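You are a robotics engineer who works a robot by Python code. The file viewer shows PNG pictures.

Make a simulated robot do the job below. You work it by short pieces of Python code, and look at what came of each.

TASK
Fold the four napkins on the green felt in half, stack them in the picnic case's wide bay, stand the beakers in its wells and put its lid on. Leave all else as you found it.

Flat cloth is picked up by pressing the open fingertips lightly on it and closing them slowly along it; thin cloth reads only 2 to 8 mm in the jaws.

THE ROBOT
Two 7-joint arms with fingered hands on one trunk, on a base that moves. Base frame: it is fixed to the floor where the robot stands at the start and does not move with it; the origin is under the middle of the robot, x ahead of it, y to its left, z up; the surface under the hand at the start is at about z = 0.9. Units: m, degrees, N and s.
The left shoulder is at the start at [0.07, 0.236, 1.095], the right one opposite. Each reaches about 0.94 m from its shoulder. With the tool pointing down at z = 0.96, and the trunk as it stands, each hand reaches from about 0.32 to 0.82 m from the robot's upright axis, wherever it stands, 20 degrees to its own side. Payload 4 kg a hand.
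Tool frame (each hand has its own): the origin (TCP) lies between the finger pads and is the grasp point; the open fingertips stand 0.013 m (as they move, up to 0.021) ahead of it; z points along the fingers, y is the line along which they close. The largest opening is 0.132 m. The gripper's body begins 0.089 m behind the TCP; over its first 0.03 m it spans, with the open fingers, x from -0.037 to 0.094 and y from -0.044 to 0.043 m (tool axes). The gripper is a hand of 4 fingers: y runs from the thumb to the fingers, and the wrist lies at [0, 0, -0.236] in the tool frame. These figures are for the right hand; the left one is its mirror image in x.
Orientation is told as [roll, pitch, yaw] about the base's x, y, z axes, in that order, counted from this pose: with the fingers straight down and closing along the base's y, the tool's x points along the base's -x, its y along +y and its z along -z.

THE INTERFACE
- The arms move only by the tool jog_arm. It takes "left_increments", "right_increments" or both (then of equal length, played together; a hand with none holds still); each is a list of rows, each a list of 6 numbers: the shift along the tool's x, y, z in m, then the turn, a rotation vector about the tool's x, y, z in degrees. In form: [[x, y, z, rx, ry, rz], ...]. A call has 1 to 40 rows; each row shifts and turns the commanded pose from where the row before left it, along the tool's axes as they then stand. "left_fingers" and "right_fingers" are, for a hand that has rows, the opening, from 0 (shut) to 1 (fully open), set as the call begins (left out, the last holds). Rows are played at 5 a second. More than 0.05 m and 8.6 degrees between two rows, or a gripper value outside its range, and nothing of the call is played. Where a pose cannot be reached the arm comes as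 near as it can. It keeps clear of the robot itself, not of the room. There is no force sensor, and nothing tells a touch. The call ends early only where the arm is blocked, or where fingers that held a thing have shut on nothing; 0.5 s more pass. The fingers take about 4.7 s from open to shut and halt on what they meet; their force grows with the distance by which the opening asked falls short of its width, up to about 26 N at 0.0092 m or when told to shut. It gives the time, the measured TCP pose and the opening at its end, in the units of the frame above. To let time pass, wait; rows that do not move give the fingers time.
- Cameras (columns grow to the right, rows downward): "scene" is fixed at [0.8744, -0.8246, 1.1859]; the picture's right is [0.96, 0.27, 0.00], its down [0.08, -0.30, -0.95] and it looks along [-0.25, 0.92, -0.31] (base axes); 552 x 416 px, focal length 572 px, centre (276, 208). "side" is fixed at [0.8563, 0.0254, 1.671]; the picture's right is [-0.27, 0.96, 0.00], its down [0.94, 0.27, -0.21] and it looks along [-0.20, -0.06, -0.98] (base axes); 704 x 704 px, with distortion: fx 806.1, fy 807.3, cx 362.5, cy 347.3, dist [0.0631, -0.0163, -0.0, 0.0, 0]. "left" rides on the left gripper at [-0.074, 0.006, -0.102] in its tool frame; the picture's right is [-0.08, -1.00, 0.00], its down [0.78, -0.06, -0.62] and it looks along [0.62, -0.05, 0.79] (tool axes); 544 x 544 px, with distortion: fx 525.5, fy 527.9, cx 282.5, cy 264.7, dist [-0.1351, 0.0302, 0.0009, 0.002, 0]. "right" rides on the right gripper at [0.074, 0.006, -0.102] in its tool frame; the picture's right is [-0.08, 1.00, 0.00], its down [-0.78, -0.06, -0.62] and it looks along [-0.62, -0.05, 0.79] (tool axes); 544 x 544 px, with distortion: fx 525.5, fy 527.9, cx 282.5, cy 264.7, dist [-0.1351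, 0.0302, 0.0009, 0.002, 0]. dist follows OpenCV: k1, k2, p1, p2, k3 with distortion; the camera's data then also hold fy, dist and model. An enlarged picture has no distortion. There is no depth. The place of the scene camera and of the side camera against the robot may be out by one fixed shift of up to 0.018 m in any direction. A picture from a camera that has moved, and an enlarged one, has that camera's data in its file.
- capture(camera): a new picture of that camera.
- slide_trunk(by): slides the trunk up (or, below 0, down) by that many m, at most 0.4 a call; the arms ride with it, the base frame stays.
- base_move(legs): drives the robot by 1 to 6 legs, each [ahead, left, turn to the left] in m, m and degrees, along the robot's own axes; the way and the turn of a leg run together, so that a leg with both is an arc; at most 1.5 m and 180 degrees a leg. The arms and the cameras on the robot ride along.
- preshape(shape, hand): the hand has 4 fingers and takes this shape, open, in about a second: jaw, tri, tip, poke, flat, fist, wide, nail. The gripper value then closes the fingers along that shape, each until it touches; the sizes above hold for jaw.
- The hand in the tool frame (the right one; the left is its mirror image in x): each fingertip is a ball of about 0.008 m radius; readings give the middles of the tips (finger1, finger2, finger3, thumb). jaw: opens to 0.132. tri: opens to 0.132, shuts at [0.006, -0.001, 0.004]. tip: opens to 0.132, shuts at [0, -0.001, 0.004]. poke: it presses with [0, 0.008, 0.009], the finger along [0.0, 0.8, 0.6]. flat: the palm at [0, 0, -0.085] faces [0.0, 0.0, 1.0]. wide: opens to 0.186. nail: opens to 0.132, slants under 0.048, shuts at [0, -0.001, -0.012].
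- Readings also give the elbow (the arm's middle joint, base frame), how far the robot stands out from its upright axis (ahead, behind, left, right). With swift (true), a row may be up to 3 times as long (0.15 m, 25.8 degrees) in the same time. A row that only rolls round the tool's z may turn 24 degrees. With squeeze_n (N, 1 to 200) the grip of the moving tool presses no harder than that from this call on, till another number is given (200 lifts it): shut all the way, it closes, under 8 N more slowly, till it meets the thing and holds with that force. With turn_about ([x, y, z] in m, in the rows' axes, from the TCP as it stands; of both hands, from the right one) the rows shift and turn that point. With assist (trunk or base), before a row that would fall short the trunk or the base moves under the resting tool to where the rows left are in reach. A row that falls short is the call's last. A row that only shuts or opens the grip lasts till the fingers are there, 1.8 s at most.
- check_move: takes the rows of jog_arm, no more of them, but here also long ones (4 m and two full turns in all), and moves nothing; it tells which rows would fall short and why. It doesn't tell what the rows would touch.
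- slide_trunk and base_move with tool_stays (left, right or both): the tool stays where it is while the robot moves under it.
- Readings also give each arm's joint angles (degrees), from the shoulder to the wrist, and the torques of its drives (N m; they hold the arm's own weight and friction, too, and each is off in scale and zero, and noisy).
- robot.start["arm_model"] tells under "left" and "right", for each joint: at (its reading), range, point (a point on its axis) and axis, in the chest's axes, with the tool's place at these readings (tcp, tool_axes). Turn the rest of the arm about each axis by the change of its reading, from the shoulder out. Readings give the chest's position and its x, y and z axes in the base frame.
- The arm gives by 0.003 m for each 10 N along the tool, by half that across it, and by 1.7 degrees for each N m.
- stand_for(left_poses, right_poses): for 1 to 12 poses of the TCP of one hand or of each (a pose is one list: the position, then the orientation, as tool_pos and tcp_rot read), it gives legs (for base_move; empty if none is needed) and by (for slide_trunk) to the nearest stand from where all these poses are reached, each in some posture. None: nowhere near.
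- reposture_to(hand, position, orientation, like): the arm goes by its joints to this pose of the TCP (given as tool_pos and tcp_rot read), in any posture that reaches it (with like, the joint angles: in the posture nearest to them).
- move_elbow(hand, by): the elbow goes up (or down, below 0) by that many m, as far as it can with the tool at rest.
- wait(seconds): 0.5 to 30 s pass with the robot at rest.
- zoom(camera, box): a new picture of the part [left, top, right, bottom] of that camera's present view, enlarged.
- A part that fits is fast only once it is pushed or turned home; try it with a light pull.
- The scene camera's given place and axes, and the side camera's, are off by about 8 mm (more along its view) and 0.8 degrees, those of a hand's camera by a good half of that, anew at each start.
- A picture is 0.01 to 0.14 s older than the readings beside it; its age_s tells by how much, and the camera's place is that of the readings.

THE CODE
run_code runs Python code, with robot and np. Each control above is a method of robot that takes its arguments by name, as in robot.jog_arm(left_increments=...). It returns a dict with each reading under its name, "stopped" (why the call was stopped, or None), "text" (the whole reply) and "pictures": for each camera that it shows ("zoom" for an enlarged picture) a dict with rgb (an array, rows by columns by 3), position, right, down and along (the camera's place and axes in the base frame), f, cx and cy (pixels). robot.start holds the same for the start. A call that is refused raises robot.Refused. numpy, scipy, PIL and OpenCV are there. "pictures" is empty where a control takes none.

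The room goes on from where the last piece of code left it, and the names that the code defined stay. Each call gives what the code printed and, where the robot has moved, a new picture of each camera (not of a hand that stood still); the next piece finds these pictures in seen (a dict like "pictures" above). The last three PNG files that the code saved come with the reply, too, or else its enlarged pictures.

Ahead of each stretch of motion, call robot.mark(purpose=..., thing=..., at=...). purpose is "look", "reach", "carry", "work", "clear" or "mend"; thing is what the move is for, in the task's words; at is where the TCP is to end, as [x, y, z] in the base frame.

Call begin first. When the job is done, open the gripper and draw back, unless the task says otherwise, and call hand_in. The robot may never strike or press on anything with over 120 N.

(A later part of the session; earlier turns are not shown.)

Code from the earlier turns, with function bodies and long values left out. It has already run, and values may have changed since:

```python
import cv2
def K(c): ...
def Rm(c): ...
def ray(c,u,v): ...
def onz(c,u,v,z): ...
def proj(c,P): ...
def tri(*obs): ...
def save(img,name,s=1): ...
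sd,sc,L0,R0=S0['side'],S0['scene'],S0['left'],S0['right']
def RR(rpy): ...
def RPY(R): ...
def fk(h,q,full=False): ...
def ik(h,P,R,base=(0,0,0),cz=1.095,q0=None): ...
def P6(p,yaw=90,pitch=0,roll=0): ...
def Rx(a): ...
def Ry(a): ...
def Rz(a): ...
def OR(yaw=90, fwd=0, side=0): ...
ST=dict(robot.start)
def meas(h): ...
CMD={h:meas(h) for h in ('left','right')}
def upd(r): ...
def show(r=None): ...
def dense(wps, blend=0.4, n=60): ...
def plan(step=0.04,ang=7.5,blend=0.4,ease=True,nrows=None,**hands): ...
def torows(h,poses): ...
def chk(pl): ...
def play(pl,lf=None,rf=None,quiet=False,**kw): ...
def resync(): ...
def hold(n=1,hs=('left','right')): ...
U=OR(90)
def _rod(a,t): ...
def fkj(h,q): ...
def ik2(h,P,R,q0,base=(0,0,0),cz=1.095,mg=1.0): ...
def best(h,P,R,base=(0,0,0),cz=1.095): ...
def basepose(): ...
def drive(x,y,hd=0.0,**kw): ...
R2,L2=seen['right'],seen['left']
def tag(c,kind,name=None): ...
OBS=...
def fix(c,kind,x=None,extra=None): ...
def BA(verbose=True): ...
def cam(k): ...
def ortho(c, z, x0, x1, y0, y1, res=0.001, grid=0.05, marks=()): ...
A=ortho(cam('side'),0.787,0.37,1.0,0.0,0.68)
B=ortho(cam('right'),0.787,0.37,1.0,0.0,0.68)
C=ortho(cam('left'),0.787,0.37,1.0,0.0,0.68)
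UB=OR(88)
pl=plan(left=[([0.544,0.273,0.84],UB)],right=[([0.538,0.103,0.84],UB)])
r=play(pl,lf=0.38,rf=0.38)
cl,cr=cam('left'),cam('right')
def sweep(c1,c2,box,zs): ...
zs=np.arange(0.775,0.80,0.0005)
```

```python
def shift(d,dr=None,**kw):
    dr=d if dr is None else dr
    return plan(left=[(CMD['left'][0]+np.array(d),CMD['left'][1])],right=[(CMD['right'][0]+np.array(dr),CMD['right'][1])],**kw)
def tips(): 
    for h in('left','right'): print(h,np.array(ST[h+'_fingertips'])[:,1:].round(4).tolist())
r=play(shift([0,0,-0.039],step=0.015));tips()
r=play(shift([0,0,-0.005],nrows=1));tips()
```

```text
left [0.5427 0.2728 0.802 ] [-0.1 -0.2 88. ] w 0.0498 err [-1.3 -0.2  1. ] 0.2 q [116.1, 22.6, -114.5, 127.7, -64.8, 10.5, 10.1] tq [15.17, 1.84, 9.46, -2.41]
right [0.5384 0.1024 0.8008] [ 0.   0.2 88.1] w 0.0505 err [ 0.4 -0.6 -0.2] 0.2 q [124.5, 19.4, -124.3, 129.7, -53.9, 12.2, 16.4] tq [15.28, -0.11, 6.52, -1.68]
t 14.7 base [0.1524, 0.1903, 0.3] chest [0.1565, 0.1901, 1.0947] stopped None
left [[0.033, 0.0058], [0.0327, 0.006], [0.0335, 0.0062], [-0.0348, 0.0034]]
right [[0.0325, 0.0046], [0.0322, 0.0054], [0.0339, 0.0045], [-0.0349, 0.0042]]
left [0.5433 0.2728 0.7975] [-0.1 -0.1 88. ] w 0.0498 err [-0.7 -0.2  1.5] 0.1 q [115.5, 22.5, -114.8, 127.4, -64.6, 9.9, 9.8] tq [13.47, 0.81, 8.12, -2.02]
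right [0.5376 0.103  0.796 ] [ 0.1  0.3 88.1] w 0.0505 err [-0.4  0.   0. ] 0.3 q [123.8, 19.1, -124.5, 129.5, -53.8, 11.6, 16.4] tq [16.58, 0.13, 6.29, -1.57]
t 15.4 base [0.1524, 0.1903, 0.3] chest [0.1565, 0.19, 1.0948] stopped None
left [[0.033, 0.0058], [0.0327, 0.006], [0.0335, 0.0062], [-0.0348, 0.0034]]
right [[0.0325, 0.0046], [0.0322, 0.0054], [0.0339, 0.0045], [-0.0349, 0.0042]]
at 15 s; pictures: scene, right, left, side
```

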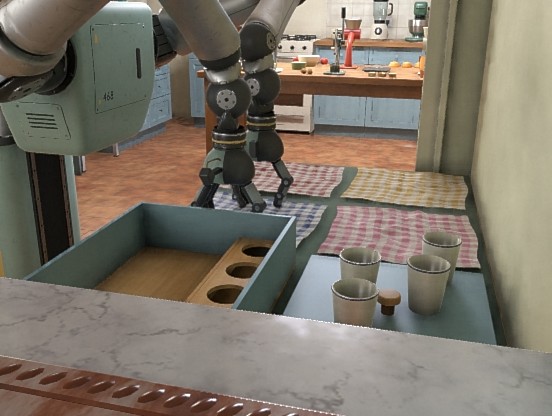

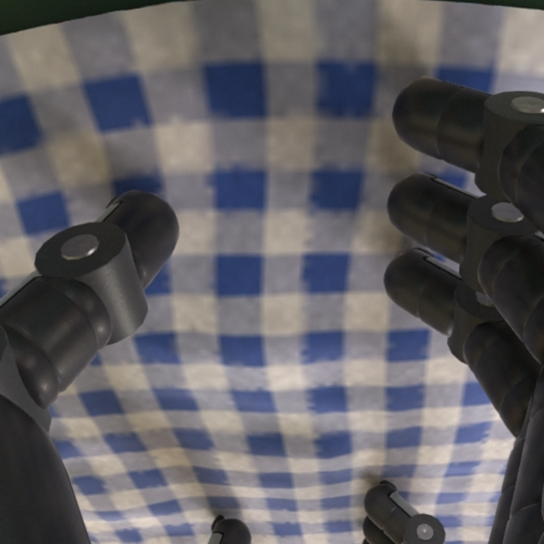

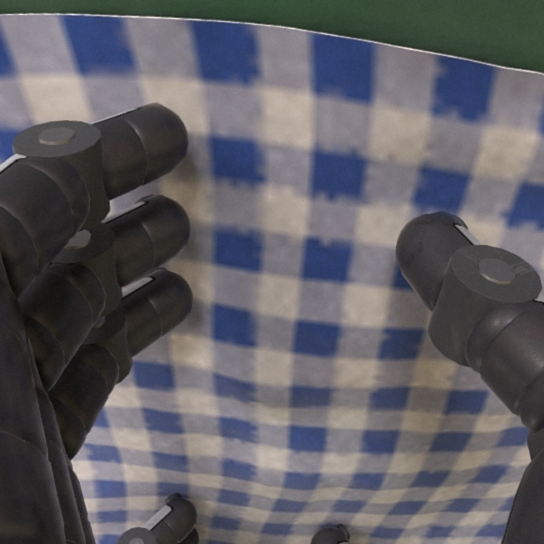

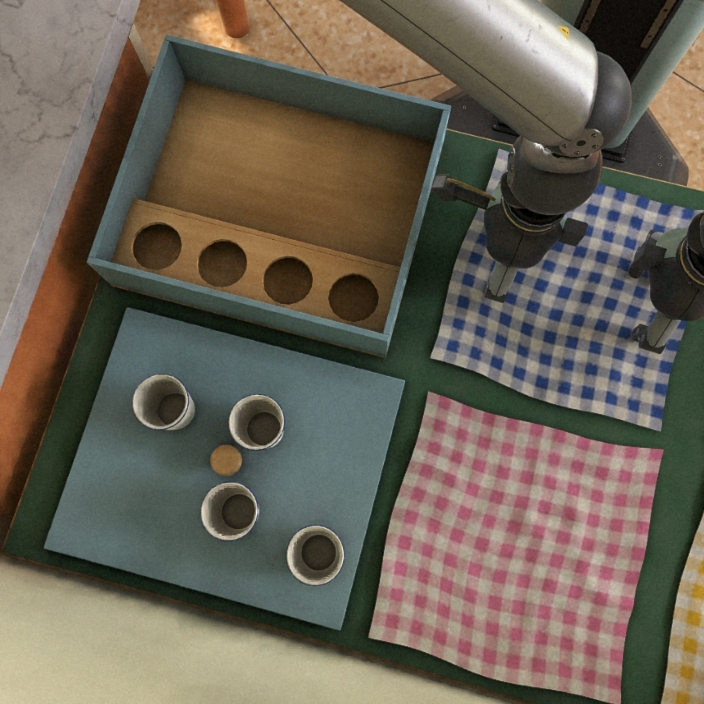

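```python
r=play(shift([0,0,-0.001],[0,0,-0.003],nrows=1));tips()
```

```text
left [0.5425 0.273  0.7964] [-0.1 -0.2 88. ] w 0.0508 err [-1.5  0.   1.4] 0.2 q [115.3, 22.4, -114.9, 127.4, -64.6, 9.7, 9.8] tq [14.2, 1.21, 8.21, -2.46]
right [0.5376 0.1027 0.7953] [ 0.   0.2 88.1] w 0.0508 err [-0.4 -0.3  2.3] 0.2 q [123.6, 19.2, -124.6, 129.5, -53.8, 11.3, 16.3] tq [14.37, -0.62, 5.56, -1.41]
t 16.2 base [0.1524, 0.1903, 0.3] chest [0.1561, 0.1901, 1.0949] stopped None
left [[0.0335, 0.0054], [0.0319, 0.0039], [0.0321, 0.004], [-0.0348, 0.0034]]
right [[0.0325, 0.0046], [0.0322, 0.0054], [0.0339, 0.0045], [-0.0348, 0.0031]]
at 16 s; pictures: scene, side
```

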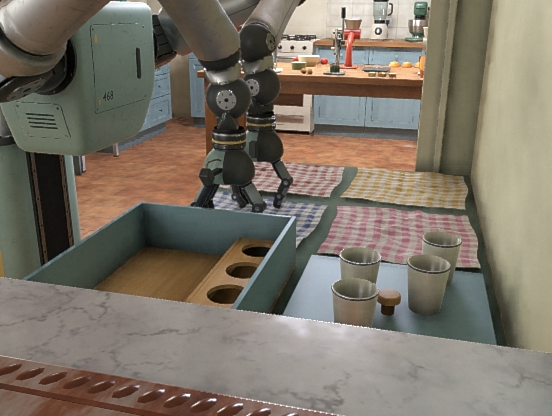

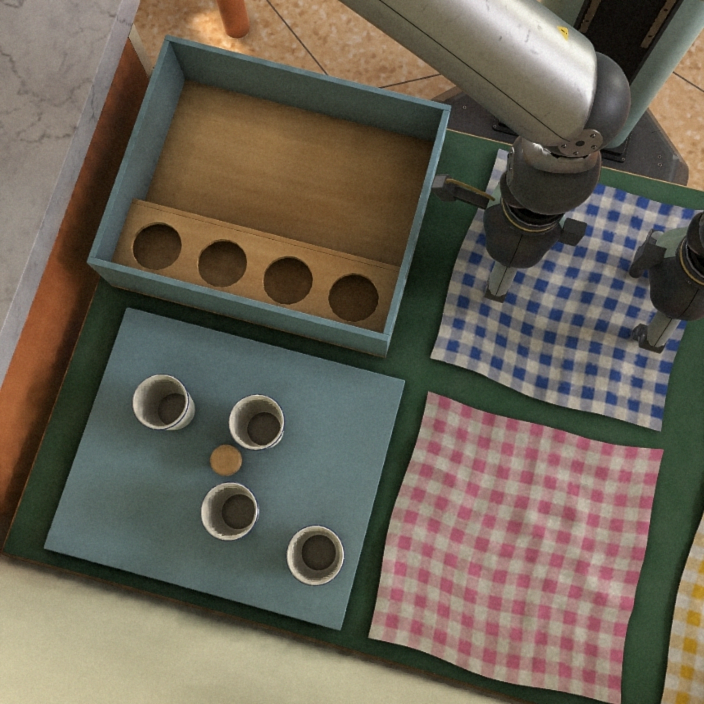

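```python
robot.mark(purpose='work',thing='blue napkin',at=[0.538,0.103,0.795])
r=play(hold(1),lf=0,rf=0);tips()
```

```text
left [0.5434 0.2726 0.7975] [-0.2 -0.1 87.9] w 0.0 err [-0.6 -0.4  2.5] 0.2 q [115.5, 22.5, -114.8, 127.4, -64.7, 9.8, 9.8] tq [13.17, 0.56, 7.08, -1.77]
right [0.5377 0.1037 0.7937] [ 0.   0.2 88.1] w 0.0073 err [-0.3  0.7  0.7] 0.2 q [123.4, 19.0, -124.7, 129.4, -53.7, 11.1, 16.3] tq [16.35, -0.63, 5.73, -1.06]
t 19.5 base [0.1525, 0.1903, 0.3] chest [0.1563, 0.1902, 1.0947] stopped None
left [[-0.007, 0.0007], [0.0094, 0.0059], [-0.0026, 0.0026], [-0.0055, 0.0023]]
right [[-0.0109, -0.0005], [0.0041, 0.0029], [-0.0073, 0.0006], [-0.0133, -0.0017]]
at 20 s; pictures: scene, right, left, side
```

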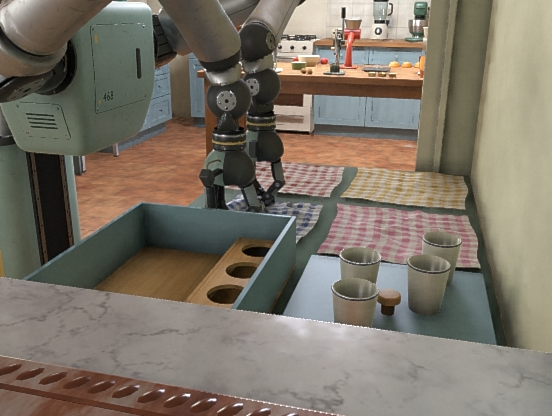

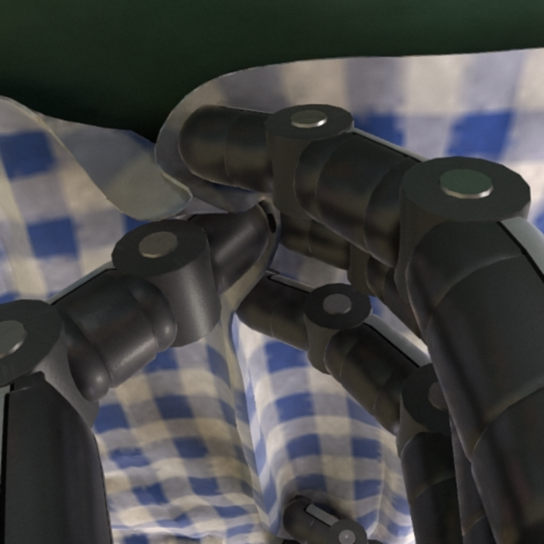

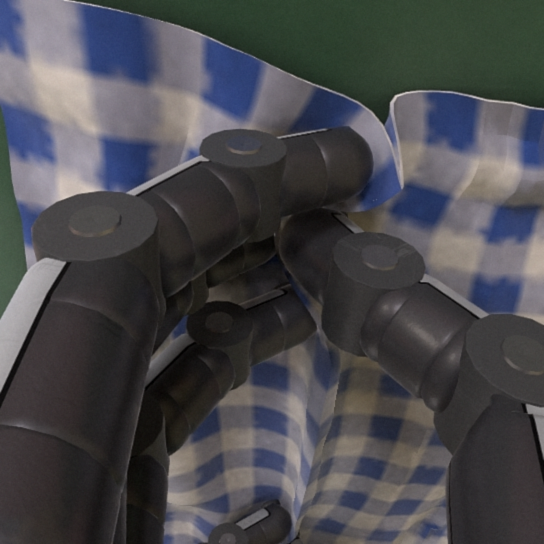

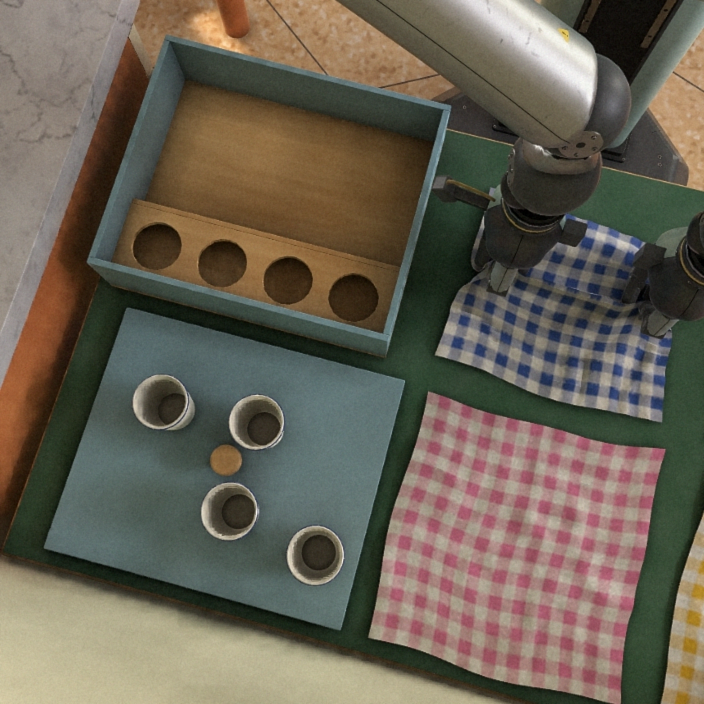

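```python
save(np.hstack([ortho(c,0.787,0.39,0.72,0.0,0.35) for c in (cam('side'),fix(sd,'side'))]),'o1.png',2)
a=robot.zoom(camera='scene', box=[180,150,340,270])['pictures']['zoom'];save(a['rgb'],'o2.png',1.5)
a=robot.zoom(camera='side', box=[420,150,704,434])['pictures']['zoom'];save(a['rgb'],'o3.png')
```

```text
at 20 s; pictures: o1.png, o2.png, o3.png
```

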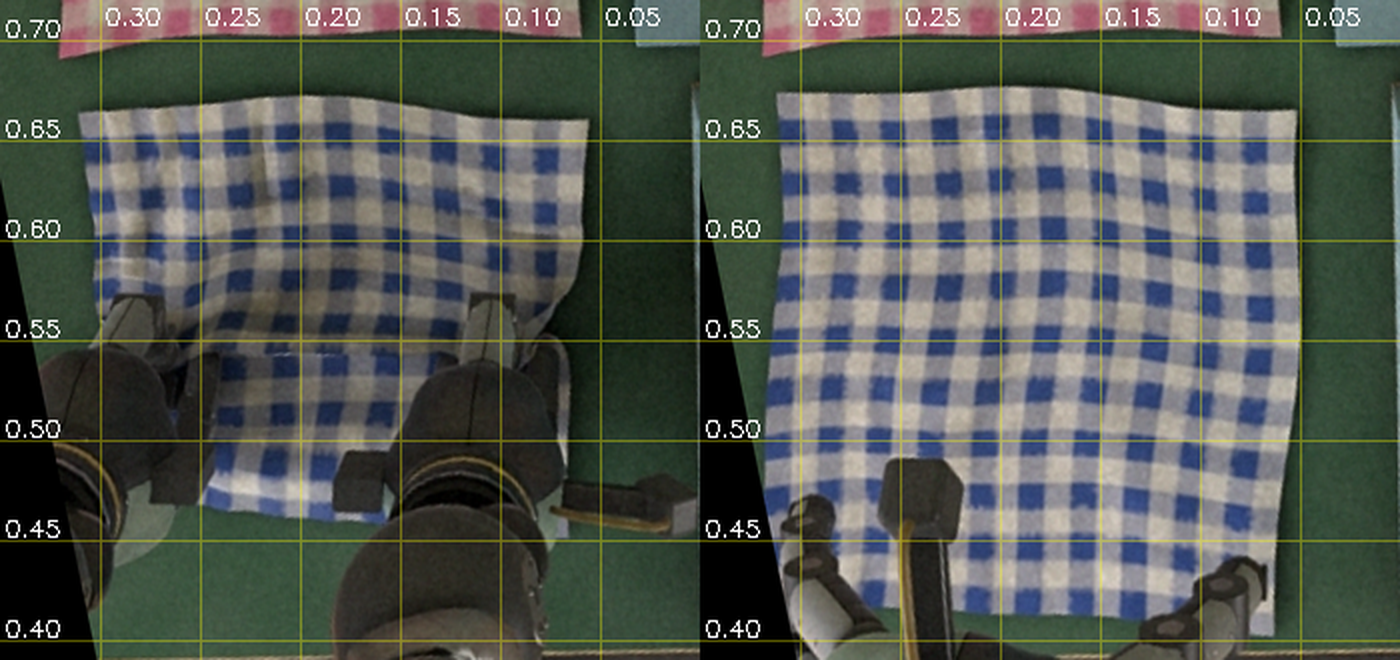

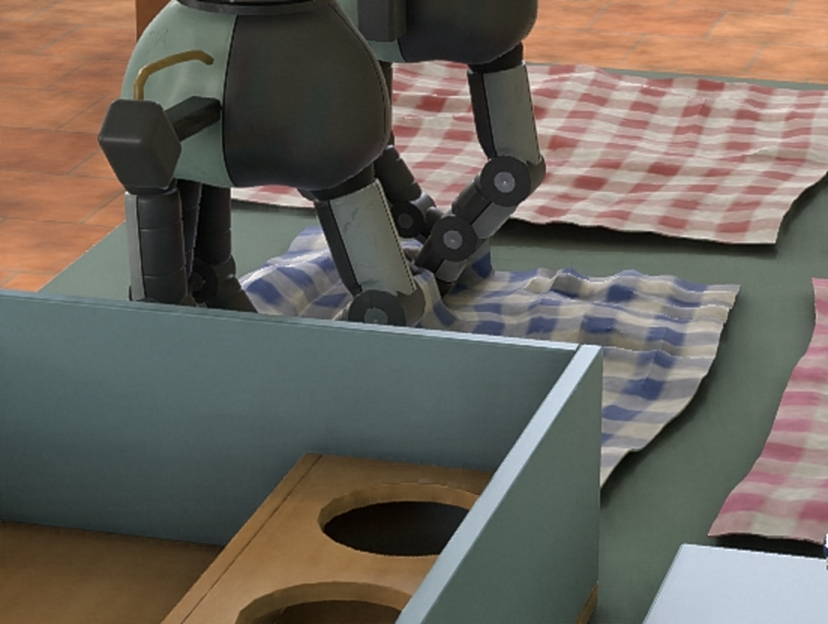

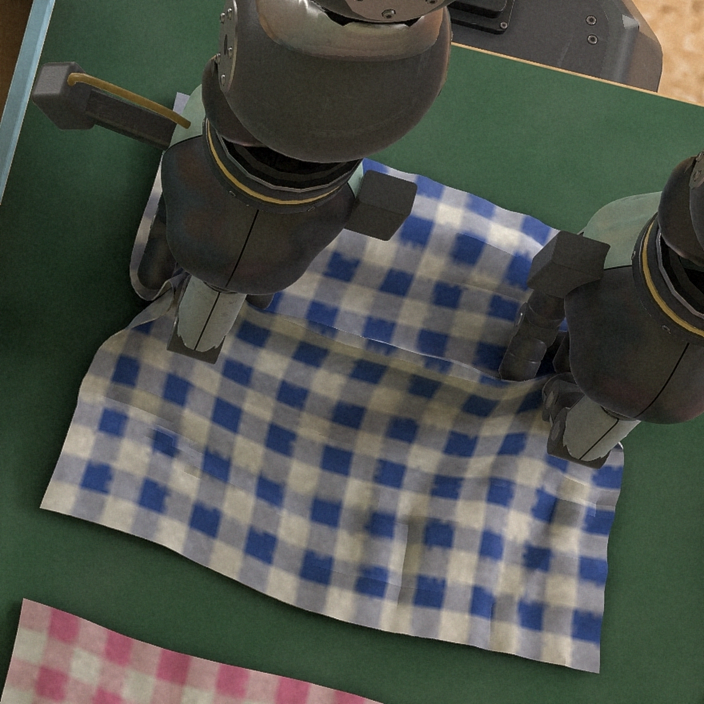

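```python
robot.mark(purpose='mend',thing='blue napkin',at=[0.538,0.103,0.795])
r=play(hold(1),lf=0.38,rf=0.38);tips()
```

```text
left [0.5426 0.2732 0.7972] [ 0.2 -0.3 88. ] w 0.0502 err [-1.4  0.2  2.2] 0.4 q [115.4, 22.4, -114.9, 127.3, -64.8, 10.2, 9.8] tq [14.14, 0.65, 7.58, -2.93]
right [0.5388 0.1023 0.7955] [ 0.2  0.3 88.1] w 0.0495 err [ 0.8 -0.7  2.5] 0.4 q [123.6, 19.2, -124.6, 129.2, -53.9, 11.6, 16.0] tq [13.71, -0.91, 5.21, -0.2]
t 22.3 base [0.1524, 0.1903, 0.3] chest [0.1561, 0.19, 1.0948] stopped None
left [[0.0327, 0.0058], [0.0321, 0.0046], [0.0334, 0.0054], [-0.0347, 0.003]]
right [[0.0323, 0.0049], [0.0325, 0.0049], [0.0325, 0.0045], [-0.0347, 0.0027]]
at 22 s; pictures: scene, right, left, side
```

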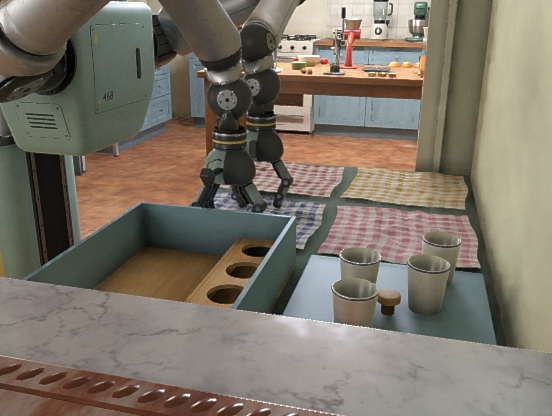

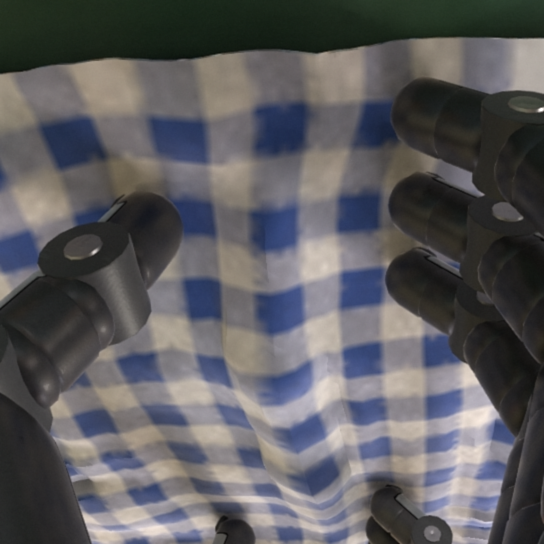

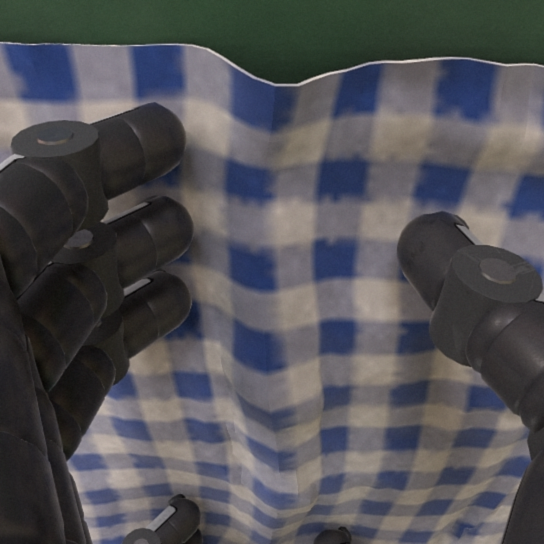

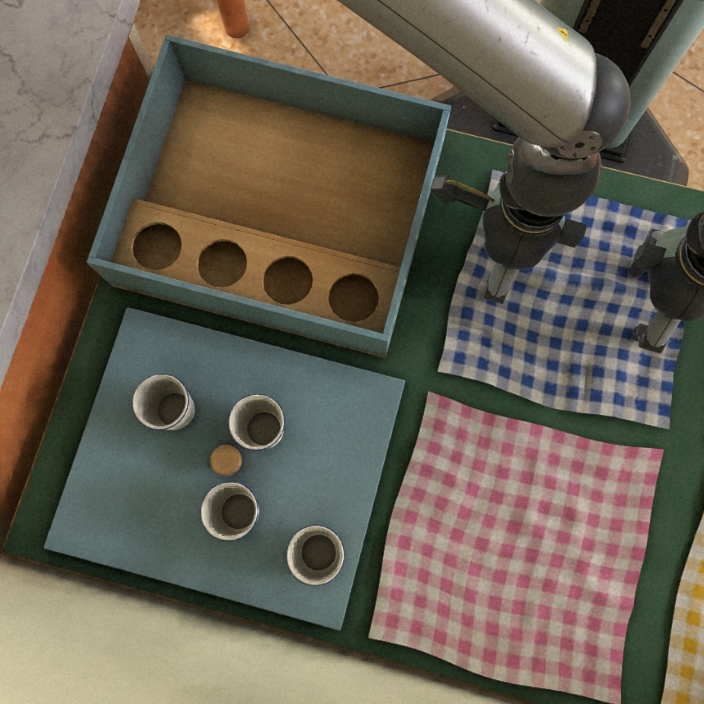

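```python
def zoomfix(k,box): return fix(robot.zoom(camera=k,box=box)['pictures']['zoom'],k)
zs_=zoomfix('side',[400,150,704,454])
save(np.hstack([ortho(c,0.786,0.39,0.72,0.02,0.35,res=0.0005) for c in (zs_,)]),'o1.png',1)
save(np.hstack([ortho(c,0.786,0.42,0.68,0.03,0.35,res=0.0005) for c in (cam('left'),cam('right'))]),'o2.png',1)
```

```text
at 22 s; pictures: o1.png, o2.png
```

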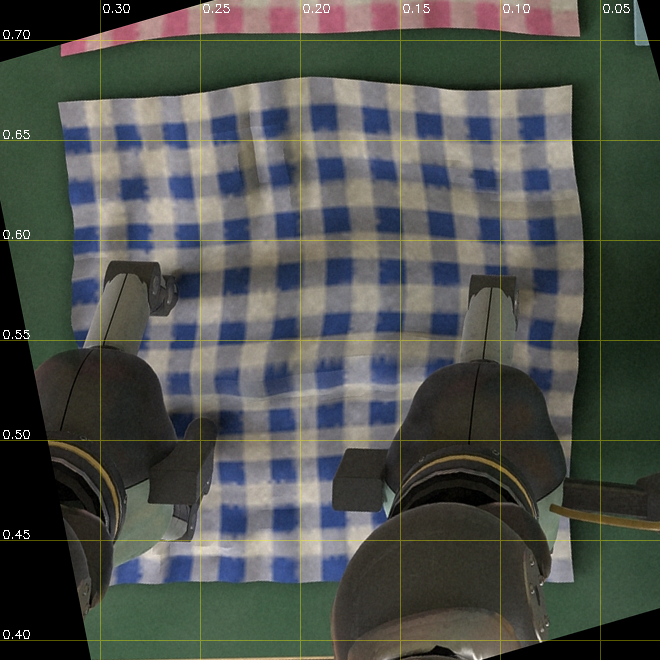

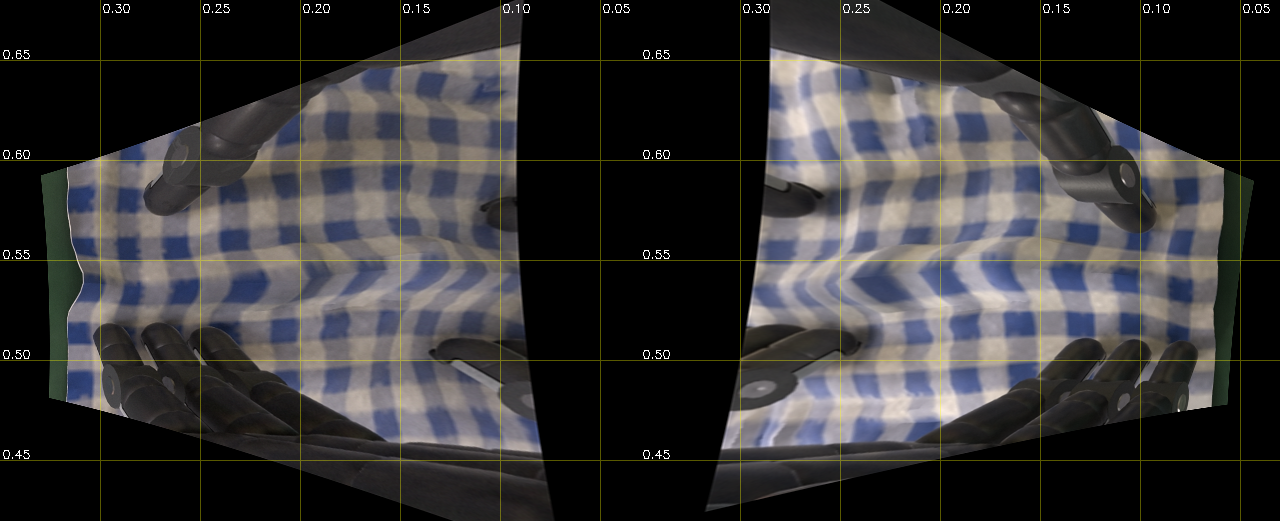

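```python
UB=OR(89.5)
robot.mark(purpose='mend',thing='blue napkin',at=[0.551,0.103,0.793])
pl=plan(left=[([0.545,0.273,0.808],UB),([0.551,0.273,0.808],UB),([0.551,0.273,0.7945],UB)],right=[([0.541,0.103,0.808],UB),([0.551,0.103,0.808],UB),([0.551,0.103,0.7925],UB)],step=0.009)
r=play(pl);tips()
robot.mark(purpose='work',thing='blue napkin',at=[0.576,0.103,0.793])
r=play(shift([0.025,0,0],nrows=9,ease=False),lf=0,rf=0,squeeze_n=10);tips()
zs_=zoomfix('side',[400,150,704,454])
save(ortho(zs_,0.786,0.39,0.72,0.02,0.35,res=0.0005),'o1.png',1)
```

```text
left [0.5495 0.2729 0.7967] [ 0.  -0.1 89.3] w 0.0508 err [-1.5 -0.1  2.2] 0.2 q [115.7, 22.3, -115.8, 126.1, -63.9, 10.3, 9.9] tq [13.69, 1.78, 7.76, -2.75]
right [0.5507 0.1025 0.7954] [ 0.1  0.1 89.4] w 0.0502 err [-0.3 -0.5  2.9] 0.2 q [123.2, 19.3, -125.0, 127.1, -54.0, 12.1, 12.7] tq [13.94, -0.76, 5.12, -2.03]
t 24.2 base [0.1524, 0.1903, 0.3] chest [0.1558, 0.19, 1.0956] stopped None
left [[0.0328, 0.0051], [0.0321, 0.0046], [0.0334, 0.0054], [-0.0347, 0.003]]
right [[0.0323, 0.0049], [0.0325, 0.0049], [0.0325, 0.0045], [-0.0347, 0.0027]]
left [0.5741 0.2722 0.7971] [ 0.2 -0.2 89.3] w 0.0063 err [-1.9 -0.8  2.6] 0.3 q [115.2, 21.8, -116.5, 121.1, -64.2, 11.9, 5.6] tq [14.7, 0.96, 7.8, -3.83]
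right [0.5758 0.1038 0.7959] [ 0.  -0.3 89.6] w 0.0036 err [-0.2  0.8  3.4] 0.3 q [123.1, 19.0, -126.6, 122.5, -53.1, 13.9, 8.6] tq [14.03, -1.59, 4.3, -1.18]
t 26.5 base [0.1524, 0.1903, 0.3] chest [0.1553, 0.1896, 1.0956] stopped None
left [[0.0154, 0.0067], [0.0118, 0.005], [0.0102, 0.005], [-0.0108, 0.0032]]
right [[0.0123, 0.0053], [0.0182, 0.0053], [0.0113, 0.0057], [-0.0072, 0.0044]]
at 27 s; pictures: scene, right, left, side, o1.png
```

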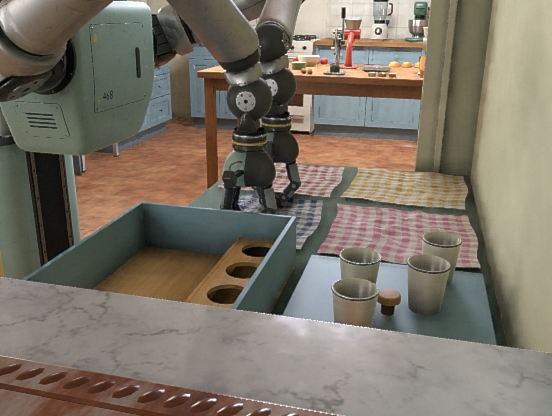

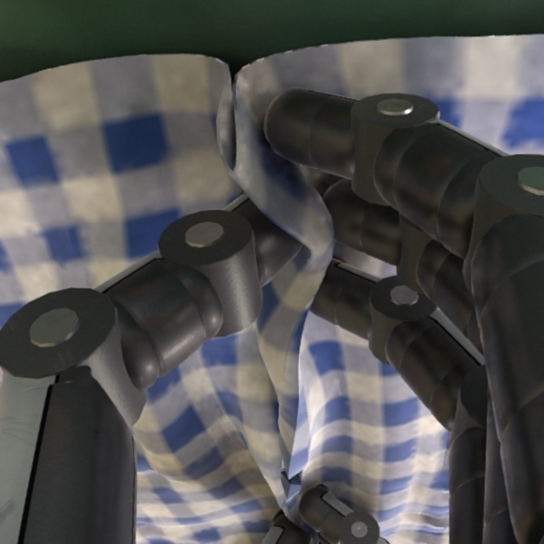

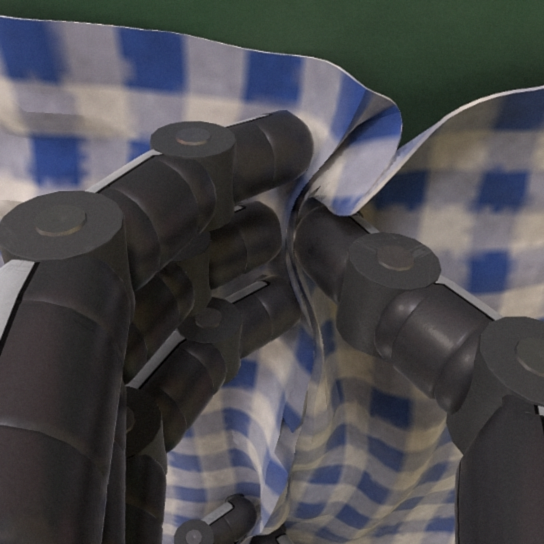

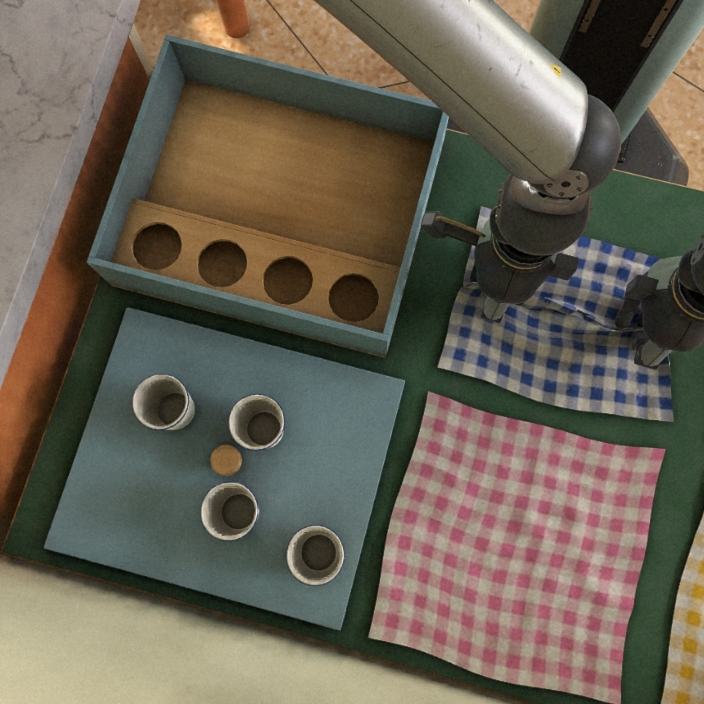

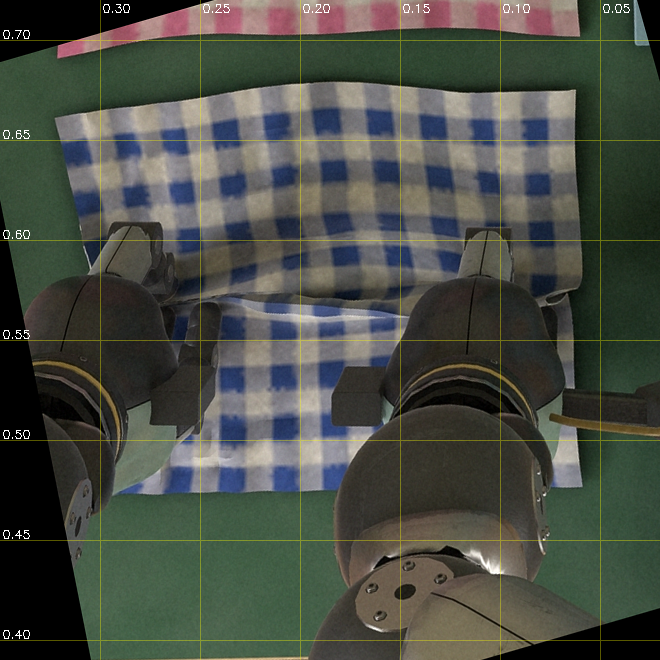

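```python
robot.mark(purpose='work',thing='blue napkin',at=[0.65,0.103,0.92])
def both(ws,yl,yr,dxl=0,dxr=0,dzl=0,dzr=0,**kw):
    # ws: list of (x,z,R)
    return plan(left=[([x+dxl,yl,z+dzl],R) for x,z,R in ws],right=[([x+dxr,yr,z+dzr],R) for x,z,R in ws],**kw)
pl=both([(0.576,0.90,U),(0.645,0.925,U)],0.273,0.103,step=0.02)
r=play(pl);tips()
a=robot.zoom(camera='scene', box=[190,90,370,225])
```

```text
left [0.6444 0.2725 0.9267] [ 0.1  0.1 89.7] w 0.0 err [-0.6 -0.5  1.7] 0.3 q [127.2, 20.9, -112.7, 105.6, -72.5, 30.9, -7.8] tq [15.59, 1.8, 8.22, -5.41]
right [0.6447 0.103  0.9256] [-0.1  0.  90. ] w 0.0013 err [-0.3  0.   0.6] 0.1 q [135.7, 18.4, -124.2, 108.2, -59.9, 35.2, -3.6] tq [16.47, 0.06, 6.71, -4.34]
t 30.2 base [0.1524, 0.1903, 0.3] chest [0.1567, 0.1899, 1.0947] stopped None
left [[0.0005, 0.004], [0.011, 0.0062], [-0.0009, 0.0045], [-0.0057, 0.0034]]
right [[0.003, 0.0046], [0.0162, 0.0038], [0.0068, 0.0043], [-0.0018, 0.0009]]
at 31 s; pictures: scene, right, left, side, 050_zoom.png
```

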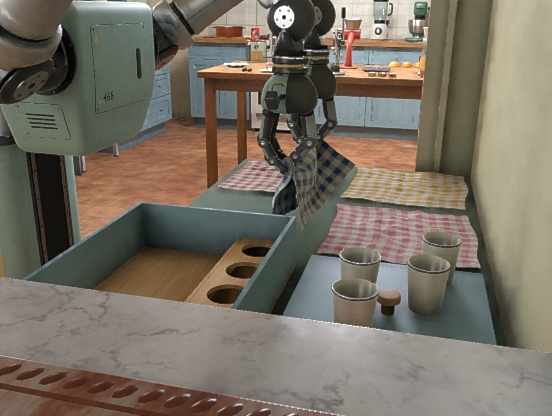

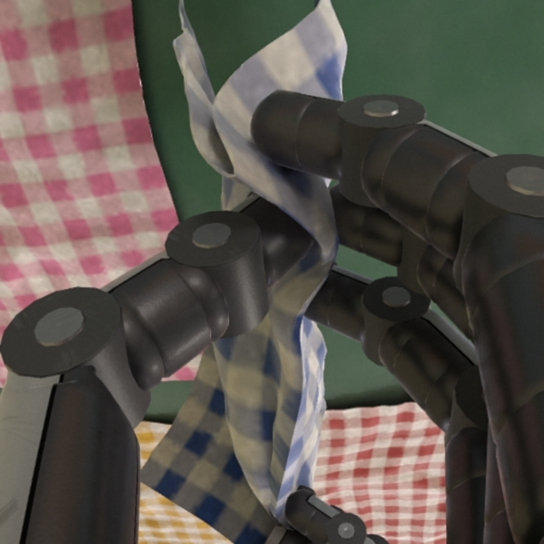

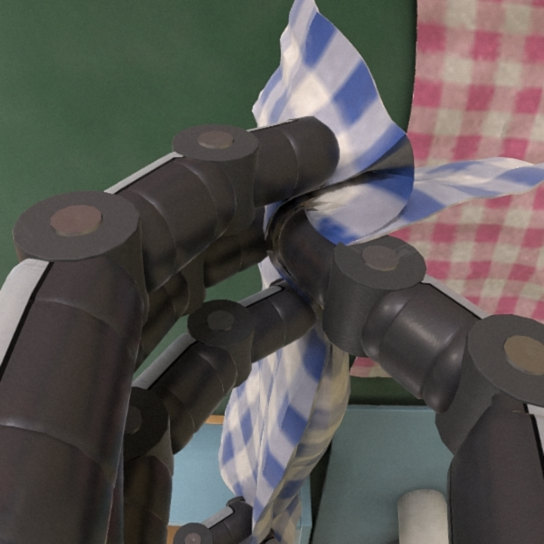

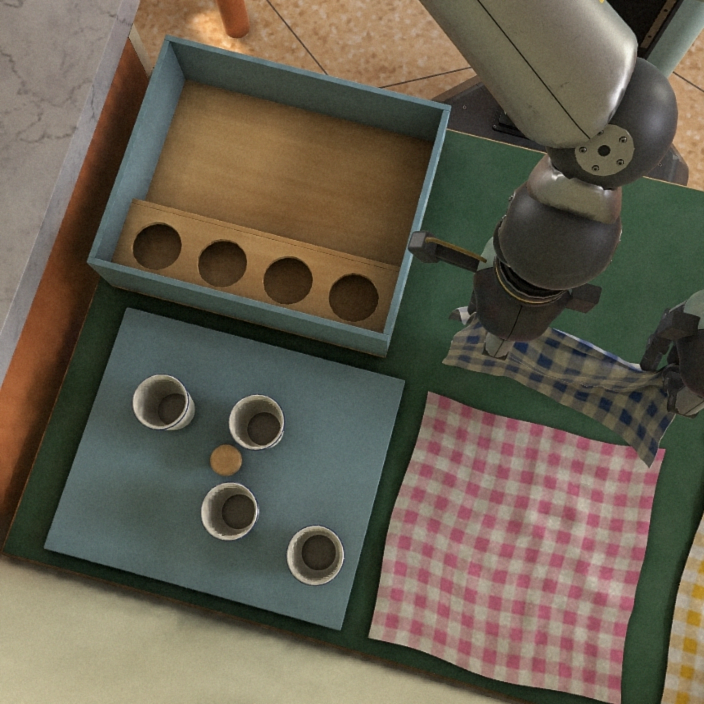

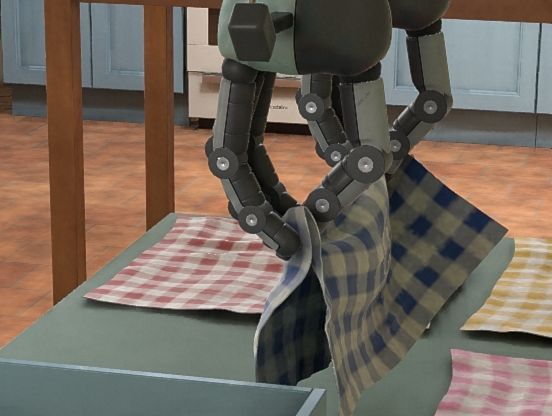

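```python
for fw in (20,15,10):
    pl=both([(0.635,0.893,OR(90,fw*0.3)),(0.565,0.835,OR(90,fw*0.8)),(0.52,0.806,OR(90,fw))],0.273,0.103,step=0.016);print(fw,len(pl['left']));r=robot.check_move(**{h+'_increments':torows(h,p) for h,p in pl.items()});print(r['text'].split('\n')[0:2])
```

```text
20 13
['right hand would fall short: row 13 (row 13: joint 4, 5 at its end (1 is at the shoulder); short by 0.006 m and 1.0 degrees; the last pose is in reach with the trunk moved by 0.05 m; with assist the robot looks for a place from which the rows are in reach)', 'left fingertips at the last pose, as now bent (base frame): [[0.52, 0.295, 0.803], [0.51, 0.272, 0.797], [0.521, 0.249, 0.803], [0.525, 0.272, 0.806]]']
15 13
['every row is in reach', 'left fingertips at the last pose, as now bent (base frame): [[0.52, 0.295, 0.803], [0.51, 0.272, 0.798], [0.521, 0.249, 0.803], [0.526, 0.272, 0.805]]']
10 13
['every row is in reach', 'left fingertips at the last pose, as now bent (base frame): [[0.519, 0.295, 0.803], [0.509, 0.272, 0.799], [0.52, 0.249, 0.803], [0.525, 0.272, 0.805]]']
at 31 s; pictures: scene, side
```

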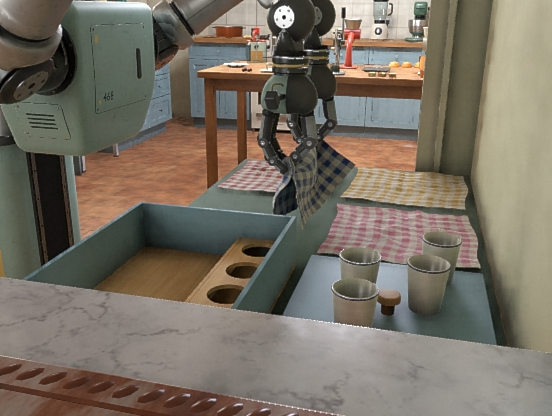

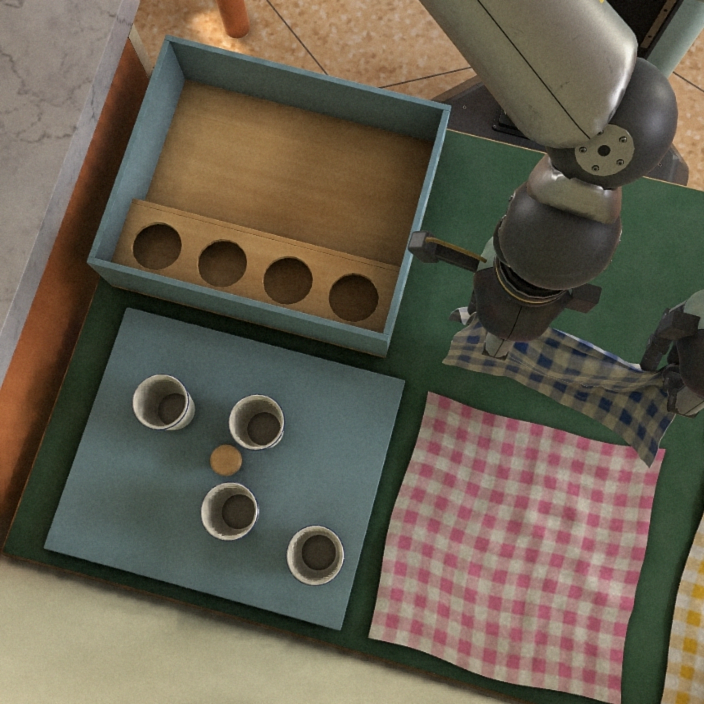

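```python
show()
assert abs(CMD['left'][0][2]-0.925)<0.003
fw=15
robot.mark(purpose='work',thing='blue napkin',at=[0.52,0.103,0.808])
pl=both([(0.635,0.893,OR(90,fw*0.3)),(0.565,0.835,OR(90,fw*0.8)),(0.52,0.808,OR(90,fw))],0.273,0.103,step=0.016)
r=play(pl);tips()
zs_=zoomfix('side',[400,150,704,454])
save(ortho(zs_,0.788,0.39,0.72,0.02,0.35,res=0.0005),'o1.png',1)
a=robot.zoom(camera='scene', box=[180,130,340,250])['pictures']['zoom'];save(a['rgb'],'o2.png',1.5)
```

```text
left [0.6444 0.2725 0.9267] [ 0.1  0.1 89.7] w 0.0 err [-0.6 -0.5  1.7] 0.3 q [127.2, 20.9, -112.7, 105.6, -72.5, 30.9, -7.8] tq [15.59, 1.8, 8.22, -5.41]
right [0.6447 0.103  0.9256] [-0.1  0.  90. ] w 0.0013 err [-0.3  0.   0.6] 0.1 q [135.7, 18.4, -124.2, 108.2, -59.9, 35.2, -3.6] tq [16.47, 0.06, 6.71, -4.34]
t 30.2 base [0.1524, 0.1903, 0.3] chest [0.1567, 0.1899, 1.0947] stopped None
left [0.5191 0.2726 0.8087] [-15.    0.   89.9] w 0.0 err [-0.9 -0.4  0.7] 0.1 q [119.6, 17.0, -113.4, 142.2, -67.3, -6.1, 30.9] tq [13.73, 2.33, 6.68, -2.15]
right [0.5197 0.1026 0.8083] [-15.1   0.1  89.9] w 0.0013 err [-0.3 -0.4  0.3] 0.2 q [128.1, 13.6, -121.9, 143.0, -56.7, -5.7, 31.6] tq [13.32, 0.03, 4.75, -0.65]
t 34.2 base [0.1524, 0.1903, 0.3] chest [0.1562, 0.1899, 1.0952] stopped None
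left [[0.0005, 0.004], [0.011, 0.0062], [-0.0009, 0.0045], [-0.0057, 0.0034]]
right [[0.0025, 0.0031], [0.0162, 0.0038], [0.0068, 0.0043], [-0.0018, 0.0009]]
at 34 s; pictures: scene, right, left, side, o1.png, o2.png
```

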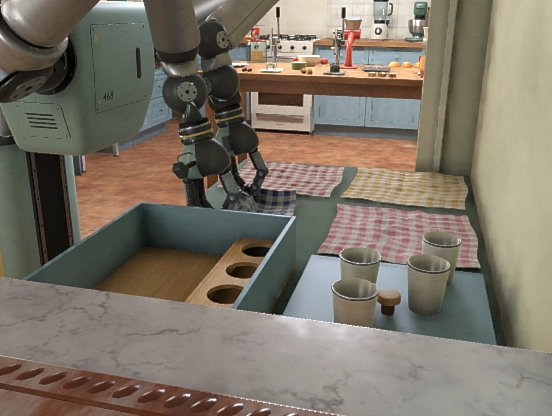

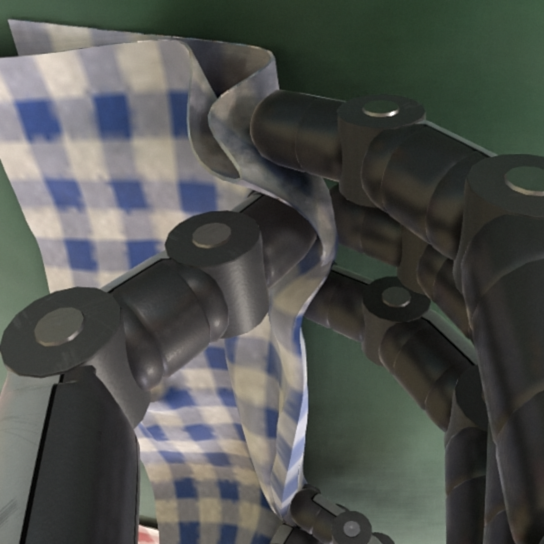

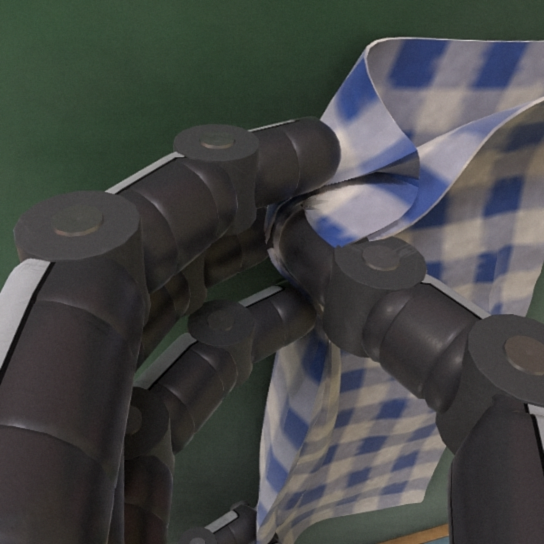

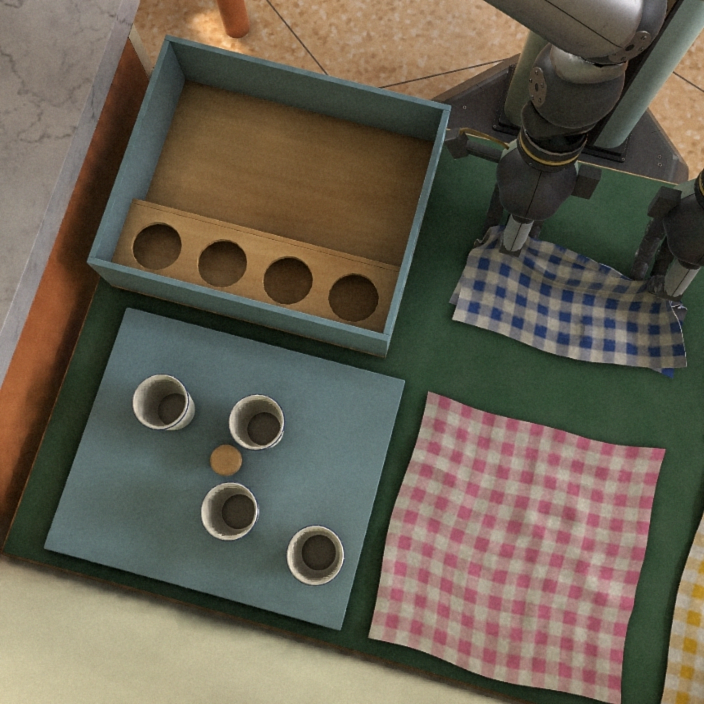

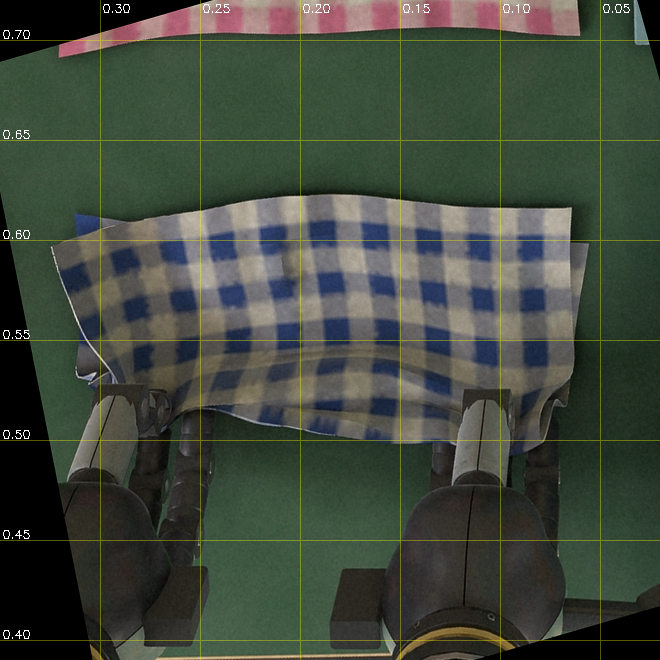

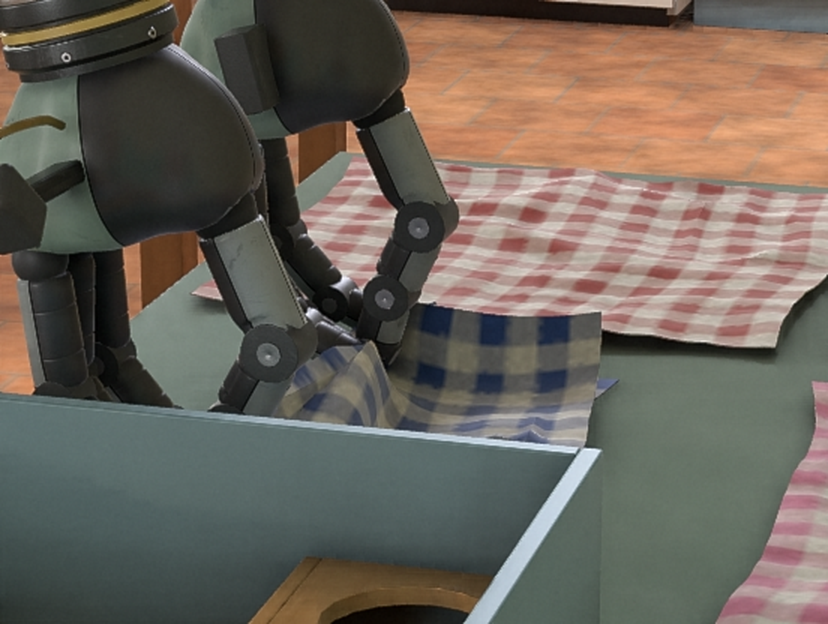

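```python
show()
assert abs(CMD['left'][0][2]-0.808)<0.003
robot.mark(purpose='clear',thing='blue napkin',at=[0.51,0.103,0.87])
def cat(*pls): return {h:sum([p[h] for p in pls],[]) for h in pls[0]}
def seq(*fs):
    keep=dict(CMD);out=[]
    for f in fs:
        p=f();out.append(p)
        for h in p: CMD[h]=p[h][-1]
    CMD.update(keep);return cat(*out)
pl=seq(lambda:both([(0.503,0.814,OR(90,10))],0.273,0.103,nrows=8,ease=False),lambda:both([(0.495,0.84,OR(90,4)),(0.51,0.875,U)],0.273,0.103,step=0.02))
r=robot.check_move(**{h+'_increments':torows(h,p) for h,p in pl.items()});print(r['text'].split('\n')[0])
if 'every row' in r['text']:
    r=play(pl,lf=0.38,rf=0.38);tips()
    zs_=zoomfix('side',[400,150,704,454])
    save(ortho(zs_,0.788,0.39,0.72,0.02,0.35,res=0.0005),'o1.png',1)
    a=robot.zoom(camera='scene', box=[180,130,340,250])['pictures']['zoom'];save(a['rgb'],'o2.png',1.5)
```

```text
left [0.5191 0.2726 0.8087] [-15.    0.   89.9] w 0.0 err [-0.9 -0.4  0.7] 0.1 q [119.6, 17.0, -113.4, 142.2, -67.3, -6.1, 30.9] tq [13.73, 2.33, 6.68, -2.15]
right [0.5197 0.1026 0.8083] [-15.1   0.1  89.9] w 0.0013 err [-0.3 -0.4  0.3] 0.2 q [128.1, 13.6, -121.9, 143.0, -56.7, -5.7, 31.6] tq [13.32, 0.03, 4.75, -0.65]
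t 34.2 base [0.1524, 0.1903, 0.3] chest [0.1562, 0.1899, 1.0952] stopped None
every row is in reach
left [0.5092 0.2724 0.876 ] [ 0.   0.1 89.8] w 0.0492 err [-0.8 -0.6  1. ] 0.2 q [125.8, 25.3, -107.5, 134.5, -66.2, 21.8, 18.4] tq [12.47, 0.56, 8.05, -3.74]
right [0.5096 0.102  0.8757] [ 0.1 -0.2 89.9] w 0.0495 err [-0.4 -1.   0.7] 0.2 q [135.0, 23.5, -117.8, 135.6, -55.3, 23.2, 19.5] tq [13.49, -1.12, 6.33, -2.81]
t 37.2 base [0.1524, 0.1903, 0.3] chest [0.1561, 0.1896, 1.0954] stopped None
left [[0.0319, 0.0044], [0.0333, 0.0052], [0.033, 0.0054], [-0.0353, 0.0038]]
right [[0.0327, 0.0052], [0.0335, 0.0047], [0.0329, 0.0069], [-0.0351, 0.0032]]
at 37 s; pictures: scene, right, left, side, o1.png, o2.png
```

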